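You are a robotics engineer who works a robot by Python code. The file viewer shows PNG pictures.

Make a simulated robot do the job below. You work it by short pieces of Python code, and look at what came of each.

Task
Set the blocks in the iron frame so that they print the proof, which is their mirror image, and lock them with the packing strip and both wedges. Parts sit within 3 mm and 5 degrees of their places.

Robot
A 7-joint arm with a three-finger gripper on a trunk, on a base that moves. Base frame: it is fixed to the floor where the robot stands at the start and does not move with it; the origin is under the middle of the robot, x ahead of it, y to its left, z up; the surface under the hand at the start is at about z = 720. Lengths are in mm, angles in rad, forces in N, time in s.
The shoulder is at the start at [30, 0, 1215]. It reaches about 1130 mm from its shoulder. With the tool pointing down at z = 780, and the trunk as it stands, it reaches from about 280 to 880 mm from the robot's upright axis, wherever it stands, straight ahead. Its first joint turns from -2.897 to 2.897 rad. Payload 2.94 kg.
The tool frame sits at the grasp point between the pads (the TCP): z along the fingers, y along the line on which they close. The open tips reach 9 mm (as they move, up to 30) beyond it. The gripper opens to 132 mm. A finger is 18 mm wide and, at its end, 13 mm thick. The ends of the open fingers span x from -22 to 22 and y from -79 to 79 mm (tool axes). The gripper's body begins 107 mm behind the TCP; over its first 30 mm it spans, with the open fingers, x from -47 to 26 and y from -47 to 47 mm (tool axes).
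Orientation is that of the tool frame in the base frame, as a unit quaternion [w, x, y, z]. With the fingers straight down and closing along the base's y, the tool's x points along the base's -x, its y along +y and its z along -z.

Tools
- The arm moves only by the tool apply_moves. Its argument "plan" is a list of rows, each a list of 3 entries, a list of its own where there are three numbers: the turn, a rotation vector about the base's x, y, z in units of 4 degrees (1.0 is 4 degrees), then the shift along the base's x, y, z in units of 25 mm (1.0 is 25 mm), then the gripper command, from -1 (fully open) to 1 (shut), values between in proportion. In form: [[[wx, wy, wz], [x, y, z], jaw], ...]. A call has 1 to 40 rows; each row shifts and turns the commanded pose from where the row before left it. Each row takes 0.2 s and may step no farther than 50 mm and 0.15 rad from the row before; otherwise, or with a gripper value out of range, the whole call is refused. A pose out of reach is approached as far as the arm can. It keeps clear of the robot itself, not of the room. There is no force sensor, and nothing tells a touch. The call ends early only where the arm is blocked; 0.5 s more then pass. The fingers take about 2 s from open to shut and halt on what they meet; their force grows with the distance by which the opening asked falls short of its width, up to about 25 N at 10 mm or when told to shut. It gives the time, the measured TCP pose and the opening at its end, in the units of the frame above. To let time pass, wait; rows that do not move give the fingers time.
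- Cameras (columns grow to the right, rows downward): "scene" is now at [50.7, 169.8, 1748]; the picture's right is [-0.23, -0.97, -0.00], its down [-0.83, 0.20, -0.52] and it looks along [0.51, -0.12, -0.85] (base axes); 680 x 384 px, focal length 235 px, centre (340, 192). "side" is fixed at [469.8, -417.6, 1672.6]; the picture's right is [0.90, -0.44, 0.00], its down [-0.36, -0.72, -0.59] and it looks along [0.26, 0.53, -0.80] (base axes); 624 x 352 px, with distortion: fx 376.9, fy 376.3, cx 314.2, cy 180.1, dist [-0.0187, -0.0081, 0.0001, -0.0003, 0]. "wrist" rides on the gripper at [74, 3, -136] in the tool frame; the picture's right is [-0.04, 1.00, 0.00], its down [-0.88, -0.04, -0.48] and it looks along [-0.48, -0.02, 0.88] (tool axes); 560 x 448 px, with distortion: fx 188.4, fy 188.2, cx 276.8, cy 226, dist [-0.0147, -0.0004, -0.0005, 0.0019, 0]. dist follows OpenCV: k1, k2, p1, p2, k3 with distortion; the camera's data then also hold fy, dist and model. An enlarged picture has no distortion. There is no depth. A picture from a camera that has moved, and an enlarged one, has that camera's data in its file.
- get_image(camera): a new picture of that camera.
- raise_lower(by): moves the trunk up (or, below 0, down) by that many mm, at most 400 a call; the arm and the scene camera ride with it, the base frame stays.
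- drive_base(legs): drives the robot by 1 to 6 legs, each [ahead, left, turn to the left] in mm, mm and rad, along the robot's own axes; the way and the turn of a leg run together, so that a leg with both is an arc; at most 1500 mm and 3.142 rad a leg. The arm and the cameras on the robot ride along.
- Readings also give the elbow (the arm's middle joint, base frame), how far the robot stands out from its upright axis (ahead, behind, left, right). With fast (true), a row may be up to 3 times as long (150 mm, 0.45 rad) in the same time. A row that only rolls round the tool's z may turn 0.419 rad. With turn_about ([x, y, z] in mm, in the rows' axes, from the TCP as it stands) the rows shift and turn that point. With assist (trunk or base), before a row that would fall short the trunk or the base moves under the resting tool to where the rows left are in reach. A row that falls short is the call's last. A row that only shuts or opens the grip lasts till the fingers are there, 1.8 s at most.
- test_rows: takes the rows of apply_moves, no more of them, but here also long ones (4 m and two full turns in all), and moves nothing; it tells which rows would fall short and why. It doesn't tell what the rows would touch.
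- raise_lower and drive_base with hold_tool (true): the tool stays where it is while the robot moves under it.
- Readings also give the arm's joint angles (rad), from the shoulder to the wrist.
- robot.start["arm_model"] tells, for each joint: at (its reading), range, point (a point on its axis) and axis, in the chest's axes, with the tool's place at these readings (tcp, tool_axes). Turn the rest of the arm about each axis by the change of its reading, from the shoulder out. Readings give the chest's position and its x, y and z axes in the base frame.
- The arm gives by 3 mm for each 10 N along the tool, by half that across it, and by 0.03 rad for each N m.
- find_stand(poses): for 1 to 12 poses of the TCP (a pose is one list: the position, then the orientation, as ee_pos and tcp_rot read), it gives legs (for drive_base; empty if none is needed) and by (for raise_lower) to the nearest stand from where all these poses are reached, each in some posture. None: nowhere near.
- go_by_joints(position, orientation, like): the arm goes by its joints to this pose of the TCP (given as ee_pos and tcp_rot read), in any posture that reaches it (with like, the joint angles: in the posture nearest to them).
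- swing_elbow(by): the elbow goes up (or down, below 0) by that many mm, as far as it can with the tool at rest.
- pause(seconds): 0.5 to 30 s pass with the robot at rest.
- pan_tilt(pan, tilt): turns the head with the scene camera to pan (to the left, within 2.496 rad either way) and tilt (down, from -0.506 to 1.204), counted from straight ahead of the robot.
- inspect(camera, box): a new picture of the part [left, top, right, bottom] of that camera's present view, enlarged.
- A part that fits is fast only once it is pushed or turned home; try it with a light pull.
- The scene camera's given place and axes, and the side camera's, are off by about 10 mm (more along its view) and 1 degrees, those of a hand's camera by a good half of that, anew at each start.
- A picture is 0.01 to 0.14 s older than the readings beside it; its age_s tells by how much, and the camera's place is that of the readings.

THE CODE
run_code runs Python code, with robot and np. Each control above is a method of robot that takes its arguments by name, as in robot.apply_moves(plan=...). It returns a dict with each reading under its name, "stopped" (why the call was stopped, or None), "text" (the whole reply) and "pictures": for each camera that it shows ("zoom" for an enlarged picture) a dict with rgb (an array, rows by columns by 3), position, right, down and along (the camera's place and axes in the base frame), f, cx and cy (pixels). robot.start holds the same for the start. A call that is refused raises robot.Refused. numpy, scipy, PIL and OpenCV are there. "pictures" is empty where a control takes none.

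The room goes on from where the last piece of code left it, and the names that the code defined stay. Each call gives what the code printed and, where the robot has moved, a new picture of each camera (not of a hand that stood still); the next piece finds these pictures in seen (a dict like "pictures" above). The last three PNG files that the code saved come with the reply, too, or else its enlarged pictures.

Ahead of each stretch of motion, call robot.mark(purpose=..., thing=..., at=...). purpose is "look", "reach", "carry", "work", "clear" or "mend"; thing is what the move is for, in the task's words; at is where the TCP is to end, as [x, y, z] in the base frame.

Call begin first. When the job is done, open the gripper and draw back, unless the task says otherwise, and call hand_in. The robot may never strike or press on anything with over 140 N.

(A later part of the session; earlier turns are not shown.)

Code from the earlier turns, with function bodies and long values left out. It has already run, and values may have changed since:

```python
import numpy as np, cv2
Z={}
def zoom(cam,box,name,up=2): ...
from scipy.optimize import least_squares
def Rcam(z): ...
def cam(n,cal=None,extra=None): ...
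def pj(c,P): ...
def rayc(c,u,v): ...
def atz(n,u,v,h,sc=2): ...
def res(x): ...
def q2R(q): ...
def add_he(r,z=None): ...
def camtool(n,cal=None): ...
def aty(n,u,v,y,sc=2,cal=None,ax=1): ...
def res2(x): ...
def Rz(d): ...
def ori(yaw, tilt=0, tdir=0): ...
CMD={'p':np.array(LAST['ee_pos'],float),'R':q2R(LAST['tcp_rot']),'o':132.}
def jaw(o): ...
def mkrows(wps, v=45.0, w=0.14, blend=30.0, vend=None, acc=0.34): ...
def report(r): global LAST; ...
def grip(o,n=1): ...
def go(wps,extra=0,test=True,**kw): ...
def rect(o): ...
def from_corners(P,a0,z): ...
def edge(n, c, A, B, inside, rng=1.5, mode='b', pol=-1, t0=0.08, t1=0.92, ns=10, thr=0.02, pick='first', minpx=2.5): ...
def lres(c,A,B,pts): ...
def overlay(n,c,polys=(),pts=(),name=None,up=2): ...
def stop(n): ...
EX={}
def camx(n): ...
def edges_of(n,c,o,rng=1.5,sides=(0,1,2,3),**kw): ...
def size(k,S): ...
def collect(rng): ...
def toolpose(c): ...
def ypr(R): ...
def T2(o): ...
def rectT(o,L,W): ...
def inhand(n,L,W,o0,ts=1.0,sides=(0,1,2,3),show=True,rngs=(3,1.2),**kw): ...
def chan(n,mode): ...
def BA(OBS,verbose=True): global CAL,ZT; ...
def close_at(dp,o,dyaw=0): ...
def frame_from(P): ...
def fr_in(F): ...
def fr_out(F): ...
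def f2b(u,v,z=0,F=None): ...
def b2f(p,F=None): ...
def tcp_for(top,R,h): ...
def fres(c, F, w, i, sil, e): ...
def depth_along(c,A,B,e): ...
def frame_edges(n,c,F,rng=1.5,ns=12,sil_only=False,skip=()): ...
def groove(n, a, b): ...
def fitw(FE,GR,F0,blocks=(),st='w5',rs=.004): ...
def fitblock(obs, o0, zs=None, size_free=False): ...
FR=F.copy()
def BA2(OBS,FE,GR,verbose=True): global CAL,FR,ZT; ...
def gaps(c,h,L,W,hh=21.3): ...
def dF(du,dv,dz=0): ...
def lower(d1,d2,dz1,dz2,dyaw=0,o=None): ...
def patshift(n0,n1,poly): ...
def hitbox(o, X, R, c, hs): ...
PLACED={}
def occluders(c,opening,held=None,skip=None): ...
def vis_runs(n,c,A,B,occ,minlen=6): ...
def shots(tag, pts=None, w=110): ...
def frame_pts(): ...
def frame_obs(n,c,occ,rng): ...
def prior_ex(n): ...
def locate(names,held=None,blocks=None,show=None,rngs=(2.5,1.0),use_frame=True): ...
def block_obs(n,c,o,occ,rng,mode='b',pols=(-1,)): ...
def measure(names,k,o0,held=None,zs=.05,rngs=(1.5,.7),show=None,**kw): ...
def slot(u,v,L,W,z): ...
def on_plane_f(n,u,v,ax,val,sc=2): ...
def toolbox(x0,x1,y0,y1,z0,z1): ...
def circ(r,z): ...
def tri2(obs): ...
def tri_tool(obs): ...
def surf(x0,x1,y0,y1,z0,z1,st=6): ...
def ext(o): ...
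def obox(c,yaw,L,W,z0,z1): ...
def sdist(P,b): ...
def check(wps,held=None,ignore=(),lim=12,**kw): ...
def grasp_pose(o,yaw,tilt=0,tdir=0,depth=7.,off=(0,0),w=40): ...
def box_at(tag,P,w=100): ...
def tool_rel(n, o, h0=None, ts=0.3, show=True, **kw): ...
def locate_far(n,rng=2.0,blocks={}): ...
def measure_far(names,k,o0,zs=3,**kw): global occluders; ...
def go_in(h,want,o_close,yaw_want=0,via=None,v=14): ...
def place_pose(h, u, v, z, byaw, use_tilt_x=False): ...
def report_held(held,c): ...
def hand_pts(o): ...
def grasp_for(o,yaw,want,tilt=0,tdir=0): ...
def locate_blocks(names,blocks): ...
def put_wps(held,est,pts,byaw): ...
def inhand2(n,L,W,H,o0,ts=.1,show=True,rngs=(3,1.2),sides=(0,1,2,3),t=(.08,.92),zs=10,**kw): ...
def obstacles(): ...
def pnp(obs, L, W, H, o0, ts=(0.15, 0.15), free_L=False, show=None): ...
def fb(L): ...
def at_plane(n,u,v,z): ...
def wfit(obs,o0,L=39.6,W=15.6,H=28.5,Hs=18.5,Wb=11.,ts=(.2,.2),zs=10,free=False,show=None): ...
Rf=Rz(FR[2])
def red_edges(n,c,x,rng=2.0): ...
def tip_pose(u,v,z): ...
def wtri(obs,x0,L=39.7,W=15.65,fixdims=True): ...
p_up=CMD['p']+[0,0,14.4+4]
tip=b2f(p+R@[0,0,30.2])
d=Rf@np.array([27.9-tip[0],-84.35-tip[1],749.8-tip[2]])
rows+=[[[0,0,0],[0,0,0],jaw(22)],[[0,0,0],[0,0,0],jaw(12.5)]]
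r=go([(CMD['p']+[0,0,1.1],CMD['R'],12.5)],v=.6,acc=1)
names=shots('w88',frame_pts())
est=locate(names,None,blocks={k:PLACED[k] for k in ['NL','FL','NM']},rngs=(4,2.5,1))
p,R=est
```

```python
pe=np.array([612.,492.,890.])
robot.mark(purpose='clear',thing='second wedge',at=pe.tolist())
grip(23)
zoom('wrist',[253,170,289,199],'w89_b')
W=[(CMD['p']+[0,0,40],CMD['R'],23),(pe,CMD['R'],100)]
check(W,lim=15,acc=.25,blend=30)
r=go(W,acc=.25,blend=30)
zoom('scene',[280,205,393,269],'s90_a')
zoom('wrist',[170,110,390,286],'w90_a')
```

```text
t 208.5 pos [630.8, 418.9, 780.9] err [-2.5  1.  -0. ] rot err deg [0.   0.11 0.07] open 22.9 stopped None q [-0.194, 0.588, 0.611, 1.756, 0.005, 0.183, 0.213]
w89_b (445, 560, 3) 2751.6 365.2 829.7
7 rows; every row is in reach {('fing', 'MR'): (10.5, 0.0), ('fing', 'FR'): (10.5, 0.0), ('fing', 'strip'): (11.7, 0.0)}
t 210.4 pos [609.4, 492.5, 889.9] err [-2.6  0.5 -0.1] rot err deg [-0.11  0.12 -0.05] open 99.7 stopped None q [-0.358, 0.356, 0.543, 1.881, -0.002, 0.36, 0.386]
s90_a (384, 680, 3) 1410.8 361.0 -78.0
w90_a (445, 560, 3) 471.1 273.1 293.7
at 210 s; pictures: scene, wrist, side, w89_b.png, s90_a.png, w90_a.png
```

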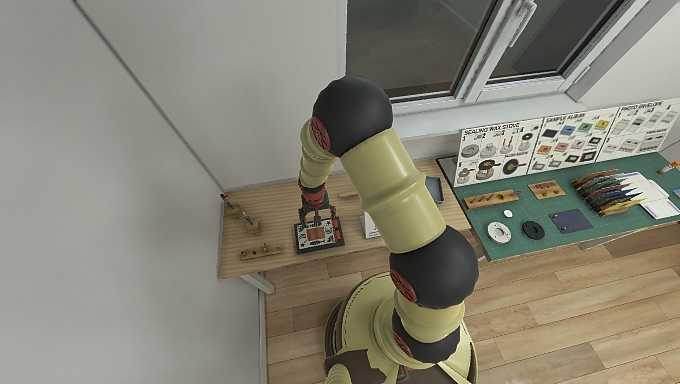

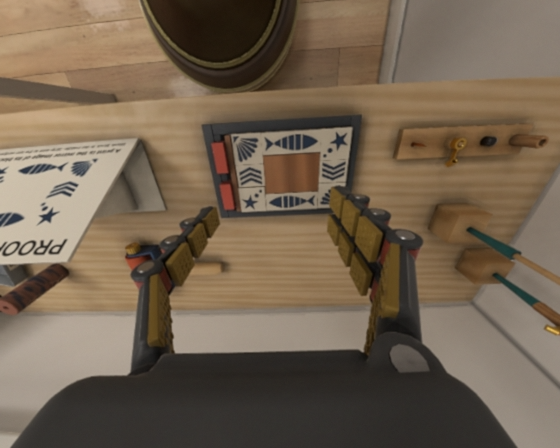

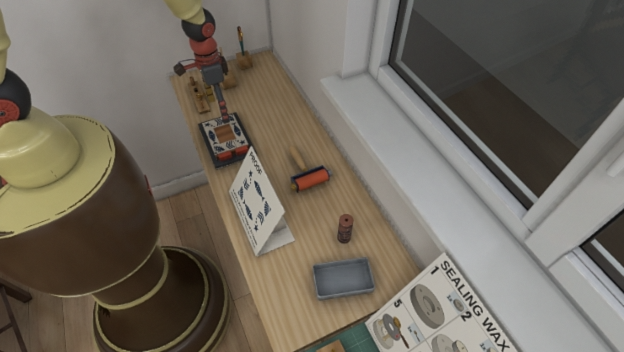

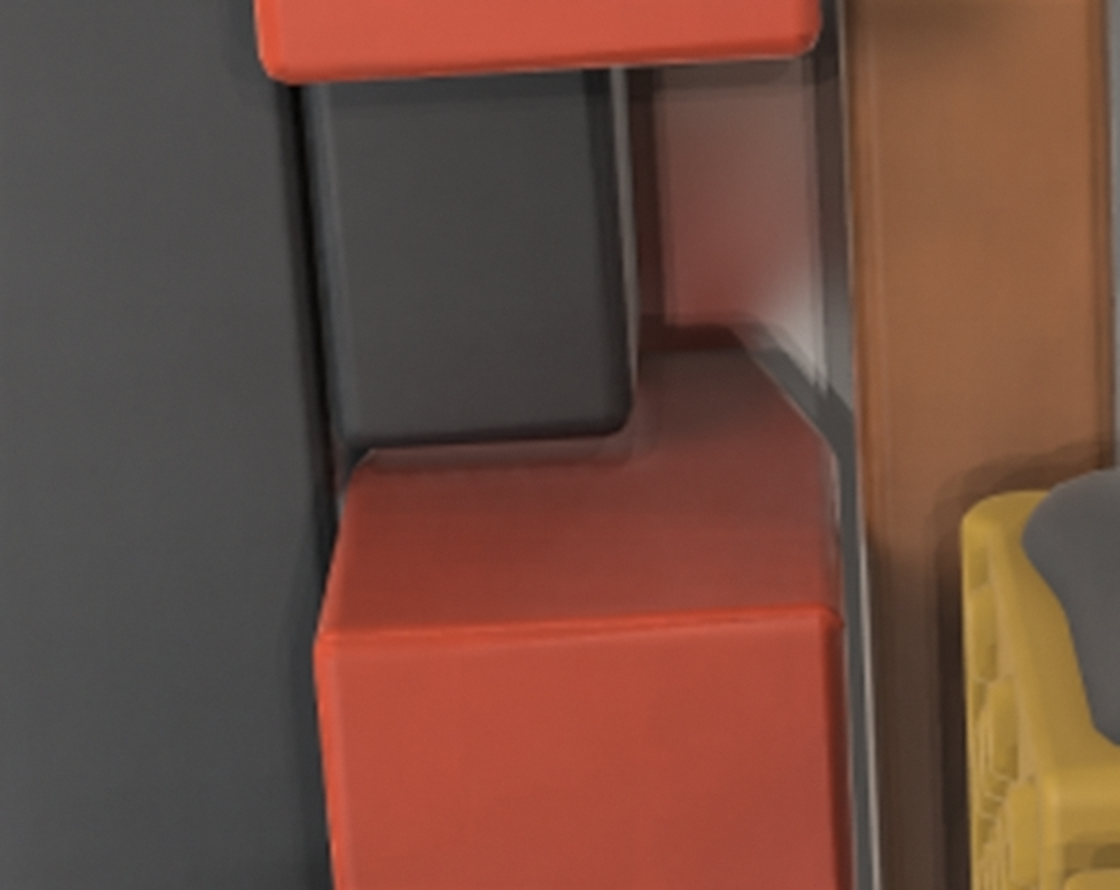

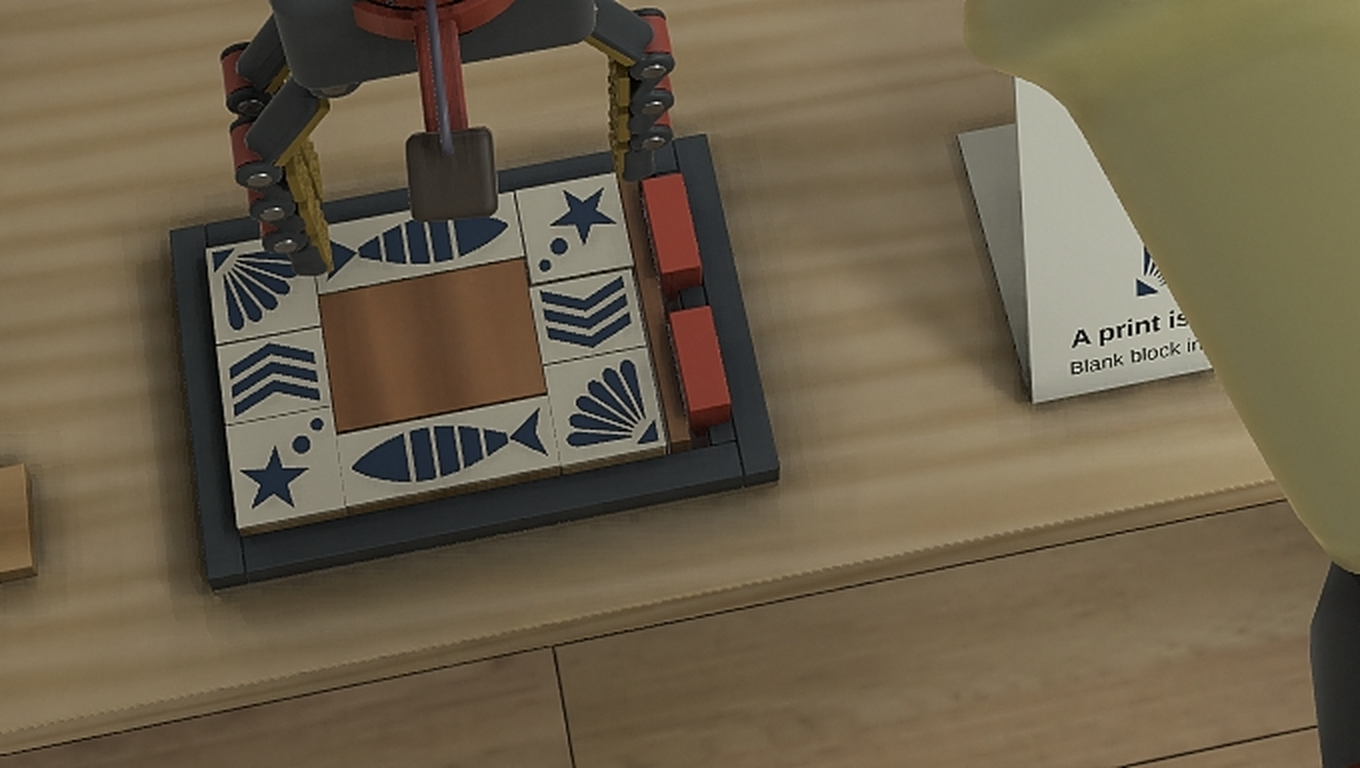

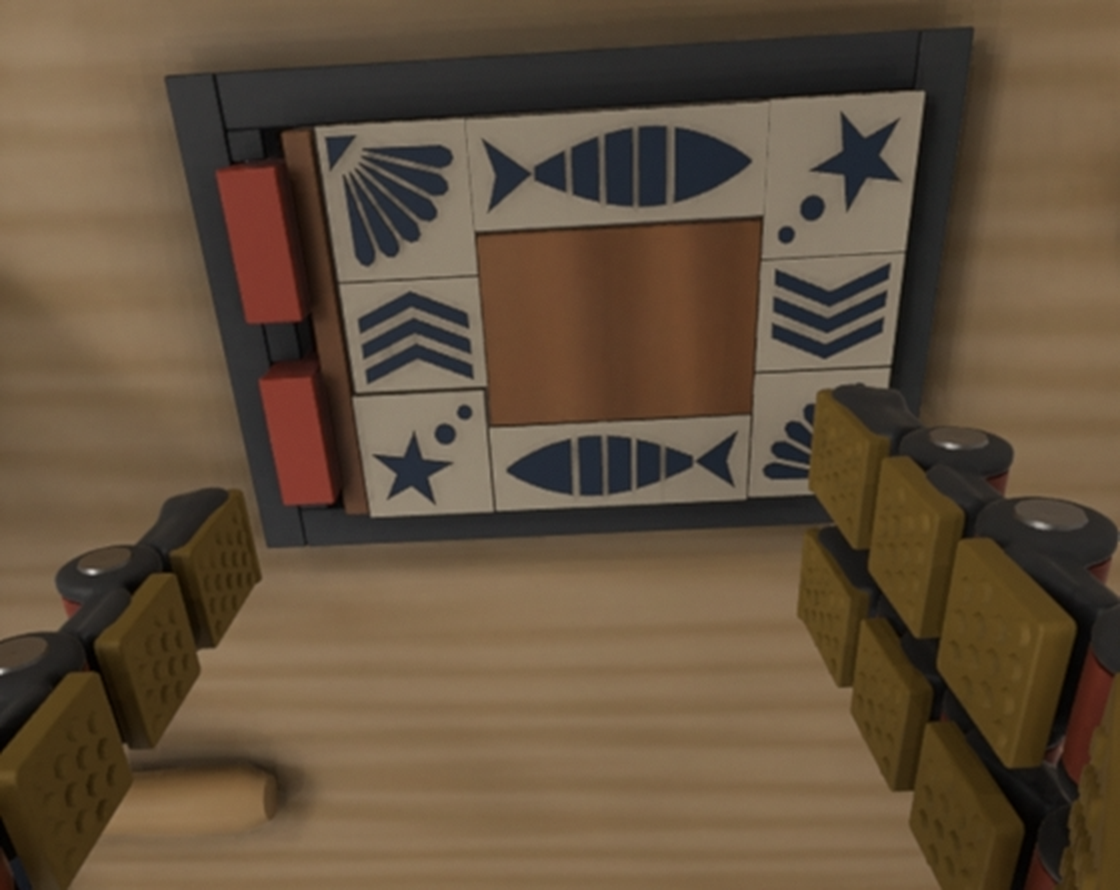

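```python
pts=np.array([f2b(u,v,747) for u in (-62,-20,20,62) for v in (-100,-68,-28,12,52,100)])
names=shots('w90',pts,w=96)
est=locate(names,None,rngs=(4,2.5,1))
nom={'NL':(-36.2,72.5),'ML':(0,72.5),'FL':(36.2,72.5),'NM':(-42.2,12.3),'MM':(0,12.3),'FM':(42.2,12.3),'NR':(-36.2,-47.8),'MR':(0,-47.8),'FR':(36.2,-47.8)}
import io,contextlib
for k in nom:
    with contextlib.redirect_stdout(io.StringIO()):
        oo_=measure(names,k,PLACED[k],None,rngs=(2.5,1.2,.7),zs=.01)
    q=b2f([oo_[0],oo_[1],747]);print(k,q[:2].round(2),'off',(q[:2]-nom[k]).round(1),'yaw',round(oo_[2]-FR[2],2))
for u,v in [(282,131),(313,128),(347,515),(369,515)]: print('strip',b2f(at_plane('w90_a',u,v,745.8)).round(1) if False else b2f(atz('w90_a',u,v,745.8)).round(1))
zoom('wrist',[0,130,170,266],'w90_p');zoom('side',[150,90,400,310],'d90_a')
```

```text
tool-cmd [-3.46 -0.59  0.06] rot deg [-0.28 -0.31 -0.04] sd [0.4  0.66 0.11]
   [('1', 'o0', 14, -0.0), ('1', 'o1', 12, 0.1), ('2', 'o0', 7, -0.3), ('2', 'o3', 9, 0.2), ('3', 'o1', 14, -0.1), ('3', 'o2', 8, -0.1), ('4', 'o2', 14, -0.1), ('4', 'o3', 12, -0.0)] [('1', 'g1', -1.0), ('3', 'g1', -0.3)] []
NL [-36.75  72.19] off [-0.6 -0.3] yaw -0.07
ML [-0.64 72.19] off [-0.6 -0.3] yaw -0.03
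FL [35.56 72.2 ] off [-0.6 -0.3] yaw -0.04
NM [-42.25  12.37] off [-0.   0.1] yaw 0.06
MM [ 0.95 13.31] off [0.9 1. ] yaw 0.05
FM [42.28 12.03] off [ 0.1 -0.3] yaw -0.01
NR [-36.63 -46.69] off [-0.4  1.1] yaw -0.16
MR [ -0.5  -46.77] off [-0.5  1. ] yaw -0.06
FR [ 36.48 -48.15] off [ 0.3 -0.3] yaw 0.01
strip [-57.4 -74.7 745.8]
strip [-57.7 -66.3 745.8]
strip [ 54.1 -74.7 745.8]
strip [ 54.5 -67.6 745.8]
w90_p (445, 560, 3) 573.5 887.8 311.8
d90_a (350, 624, 3) 595.6 374.4 143.2
at 210 s; pictures: w90_p.png, d90_a.png
```

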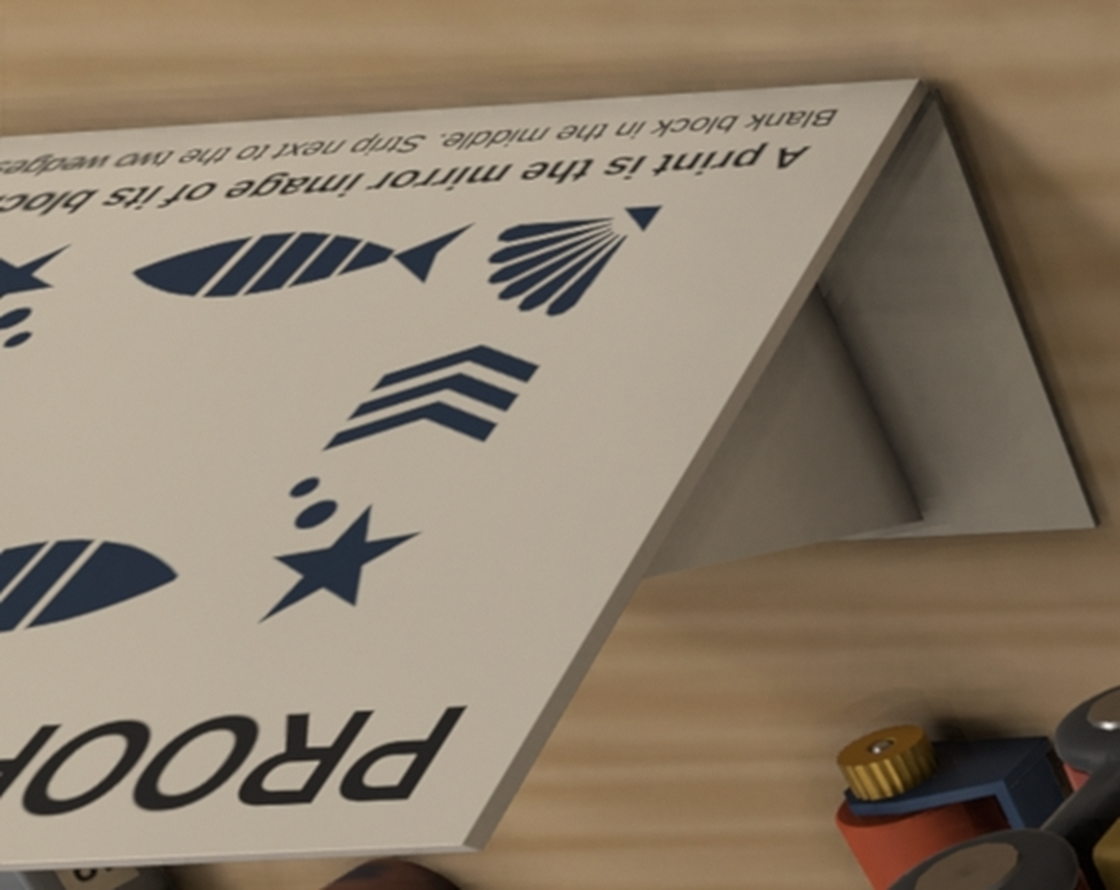

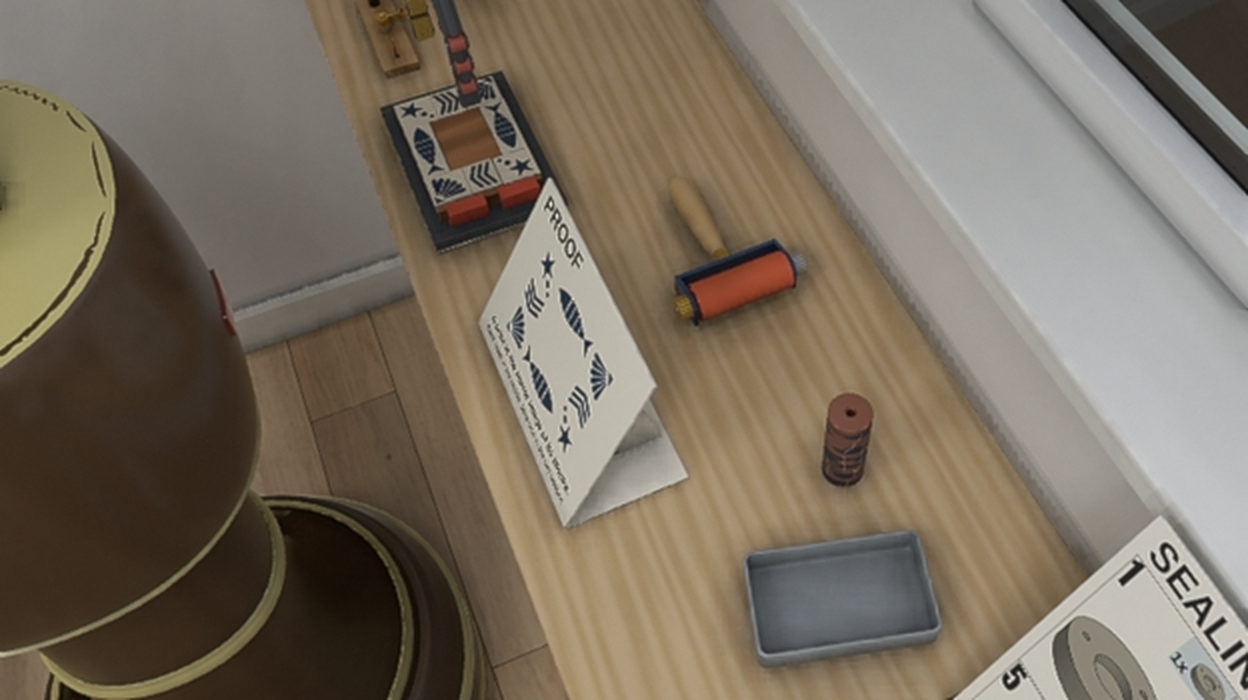

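```python
for n,u,v in [('w56_a',439,391),('w57_a',439,391),('w58_a',439,391),('w75_b',377,153),('w77_b',355,165)]:
    print(n,'near-right',b2f(at_plane(n,u,v,754.3)).round(2))
for n,u,v in [('w58_a',482,859),('w62_a',456,125),('w75_b',433,769),('w85_a',408,144),('w88_a',417,146)]:
    print(n,'far-right',b2f(at_plane(n,u,v,754.3)).round(2))
for n,u,v in [('w88_a',439,370),('w88_a',483,839)]:
    print(n,'second',b2f(at_plane(n,u,v,754.3)).round(2))
zoom('wrist',[205,135,250,215],'w90_w')
```

```text
w56_a near-right [-47.68 -92.09 754.3 ]
w57_a near-right [-47.68 -92.05 754.3 ]
w58_a near-right [-47.68 -92.06 754.3 ]
w75_b near-right [-48.06 -92.36 754.3 ]
w77_b near-right [-48.02 -92.31 754.3 ]
w58_a far-right [ -8.15 -92.06 754.3 ]
w62_a far-right [ -8.06 -92.41 754.3 ]
w75_b far-right [ -8.16 -92.4  754.3 ]
w85_a far-right [ -8.33 -92.37 754.3 ]
w88_a far-right [ -8.13 -92.3  754.3 ]
w88_a second [  8.02 -92.2  754.3 ]
w88_a second [ 47.65 -92.12 754.3 ]
w90_w (445, 560, 3) 1040.1 553.9 506.0
at 210 s; pictures: w90_w.png
```

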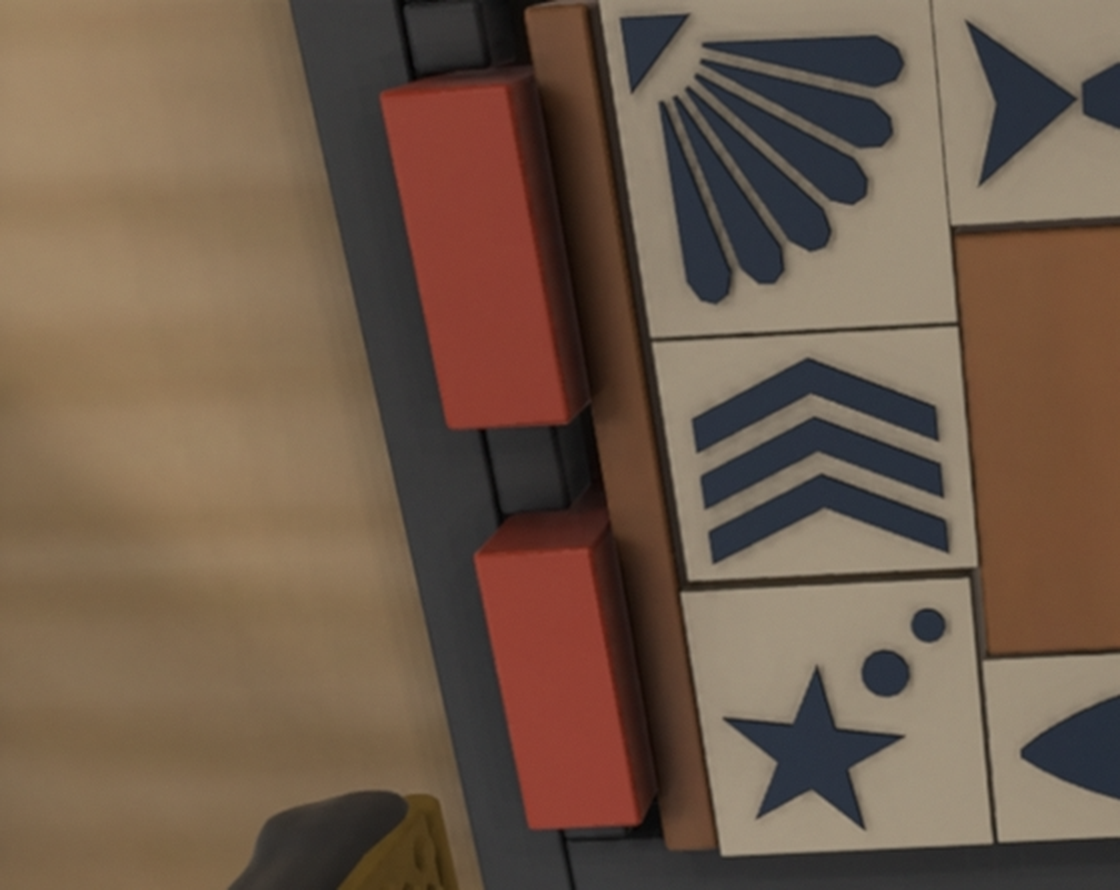

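```python
import cv2
def g2(n):
    a=cv2.resize(Z[n]['rgb'],None,fx=2,fy=2,interpolation=cv2.INTER_CUBIC).astype(np.float32)
    a=cv2.GaussianBlur(np.log(a+12),(0,0),1.5)
    gx=cv2.Sobel(a,cv2.CV_32F,1,0);gy=cv2.Sobel(a,cv2.CV_32F,0,1)
    return np.dstack([gx,gy]).astype(np.float32)
def match(A,Bm,u,v,r=16,s=20):
    sc=0
    for k in range(A.shape[2]):
        T_=A[max(v-r,0):v+r,u-r:u+r,k];v0=max(v-r-s,0)
        S_=Bm[v0:min(v+r+s,Bm.shape[0]),u-r-s:u+r+s,k]
        sc=sc+cv2.matchTemplate(S_,T_,cv2.TM_SQDIFF)
    j,i=np.unravel_index(sc.argmin(),sc.shape)
    def sub(a,b,c): return .5*(a-c)/(a-2*b+c)
    dx=sub(*sc[j,i-1:i+2]) if 0<i<sc.shape[1]-1 else 0;dy=sub(*sc[j-1:j+2,i]) if 0<j<sc.shape[0]-1 else 0
    return np.array([i+dx-s,j+dy+v0-max(v-r,0)])
A,Bm=g2('w58_a'),g2('w59_a')
stat=[(236,40,738.5),(562,300,738.5),(440,212,738.5),(562,206,738.5),(787,222,747),(821,256,747),(930,254,747),(657,240,745.8),(756,237,745.8),(948,298,747)]
wed=[(441,391,754.3),(644,381,754.3),(484,855,754.3),(600,852,754.3)]
c58=camx('w58_a');e58=EX[stop('w58_a')]
def P3(u,v,z): return at_plane('w58_a',u,v,z)
M=[(P3(*q),np.array(q[:2])+match(A,Bm,q[0],q[1])) for q in stat]
def f(x): 
    c=cam('w59_a',None,x);return np.concatenate([(pj(c,P)*2-m)/.7 for P,m in M]+[(x[3:]-e58[3:])/.002,(x[:3]-e58[:3])/2])
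s=least_squares(f,e58,loss='soft_l1');c=cam('w59_a',None,s.x)
print('static res',[(pj(c,P)*2-m).round(1).tolist() for P,m in M])
print('hand moved',(toolpose(c)[0]-toolpose(c58)[0]).round(2))
for q in wed:
    m=np.array(q[:2])+match(A,Bm,q[0],q[1]);o_,d_=rayc(c,m[0]/2,m[1]/2);Pn=o_+d_*(q[2]-o_[2])/d_[2]
    print(q,'shift mm',(b2f(Pn)-b2f(P3(*q))).round(2))
```

```text
static res [[0.3, -0.3], [-0.2, 0.3], [0.2, 0.1], [0.2, 0.4], [-0.2, -0.4], [-0.3, 0.2], [0.9, -0.0], [-0.3, -0.4], [-0.4, 0.0], [0.2, 0.1]]
hand moved [-0.44  0.23  2.82]
(441, 391, 754.3) shift mm [-0.09  0.04  0.  ]
(644, 381, 754.3) shift mm [ 0.07 -0.03  0.  ]
(484, 855, 754.3) shift mm [-0.04  0.02  0.  ]
(600, 852, 754.3) shift mm [-0.07  0.06  0.  ]
at 210 s; pictures: none, as the robot has not moved
```

Request:
hand_in()

```text
Handed in.
```

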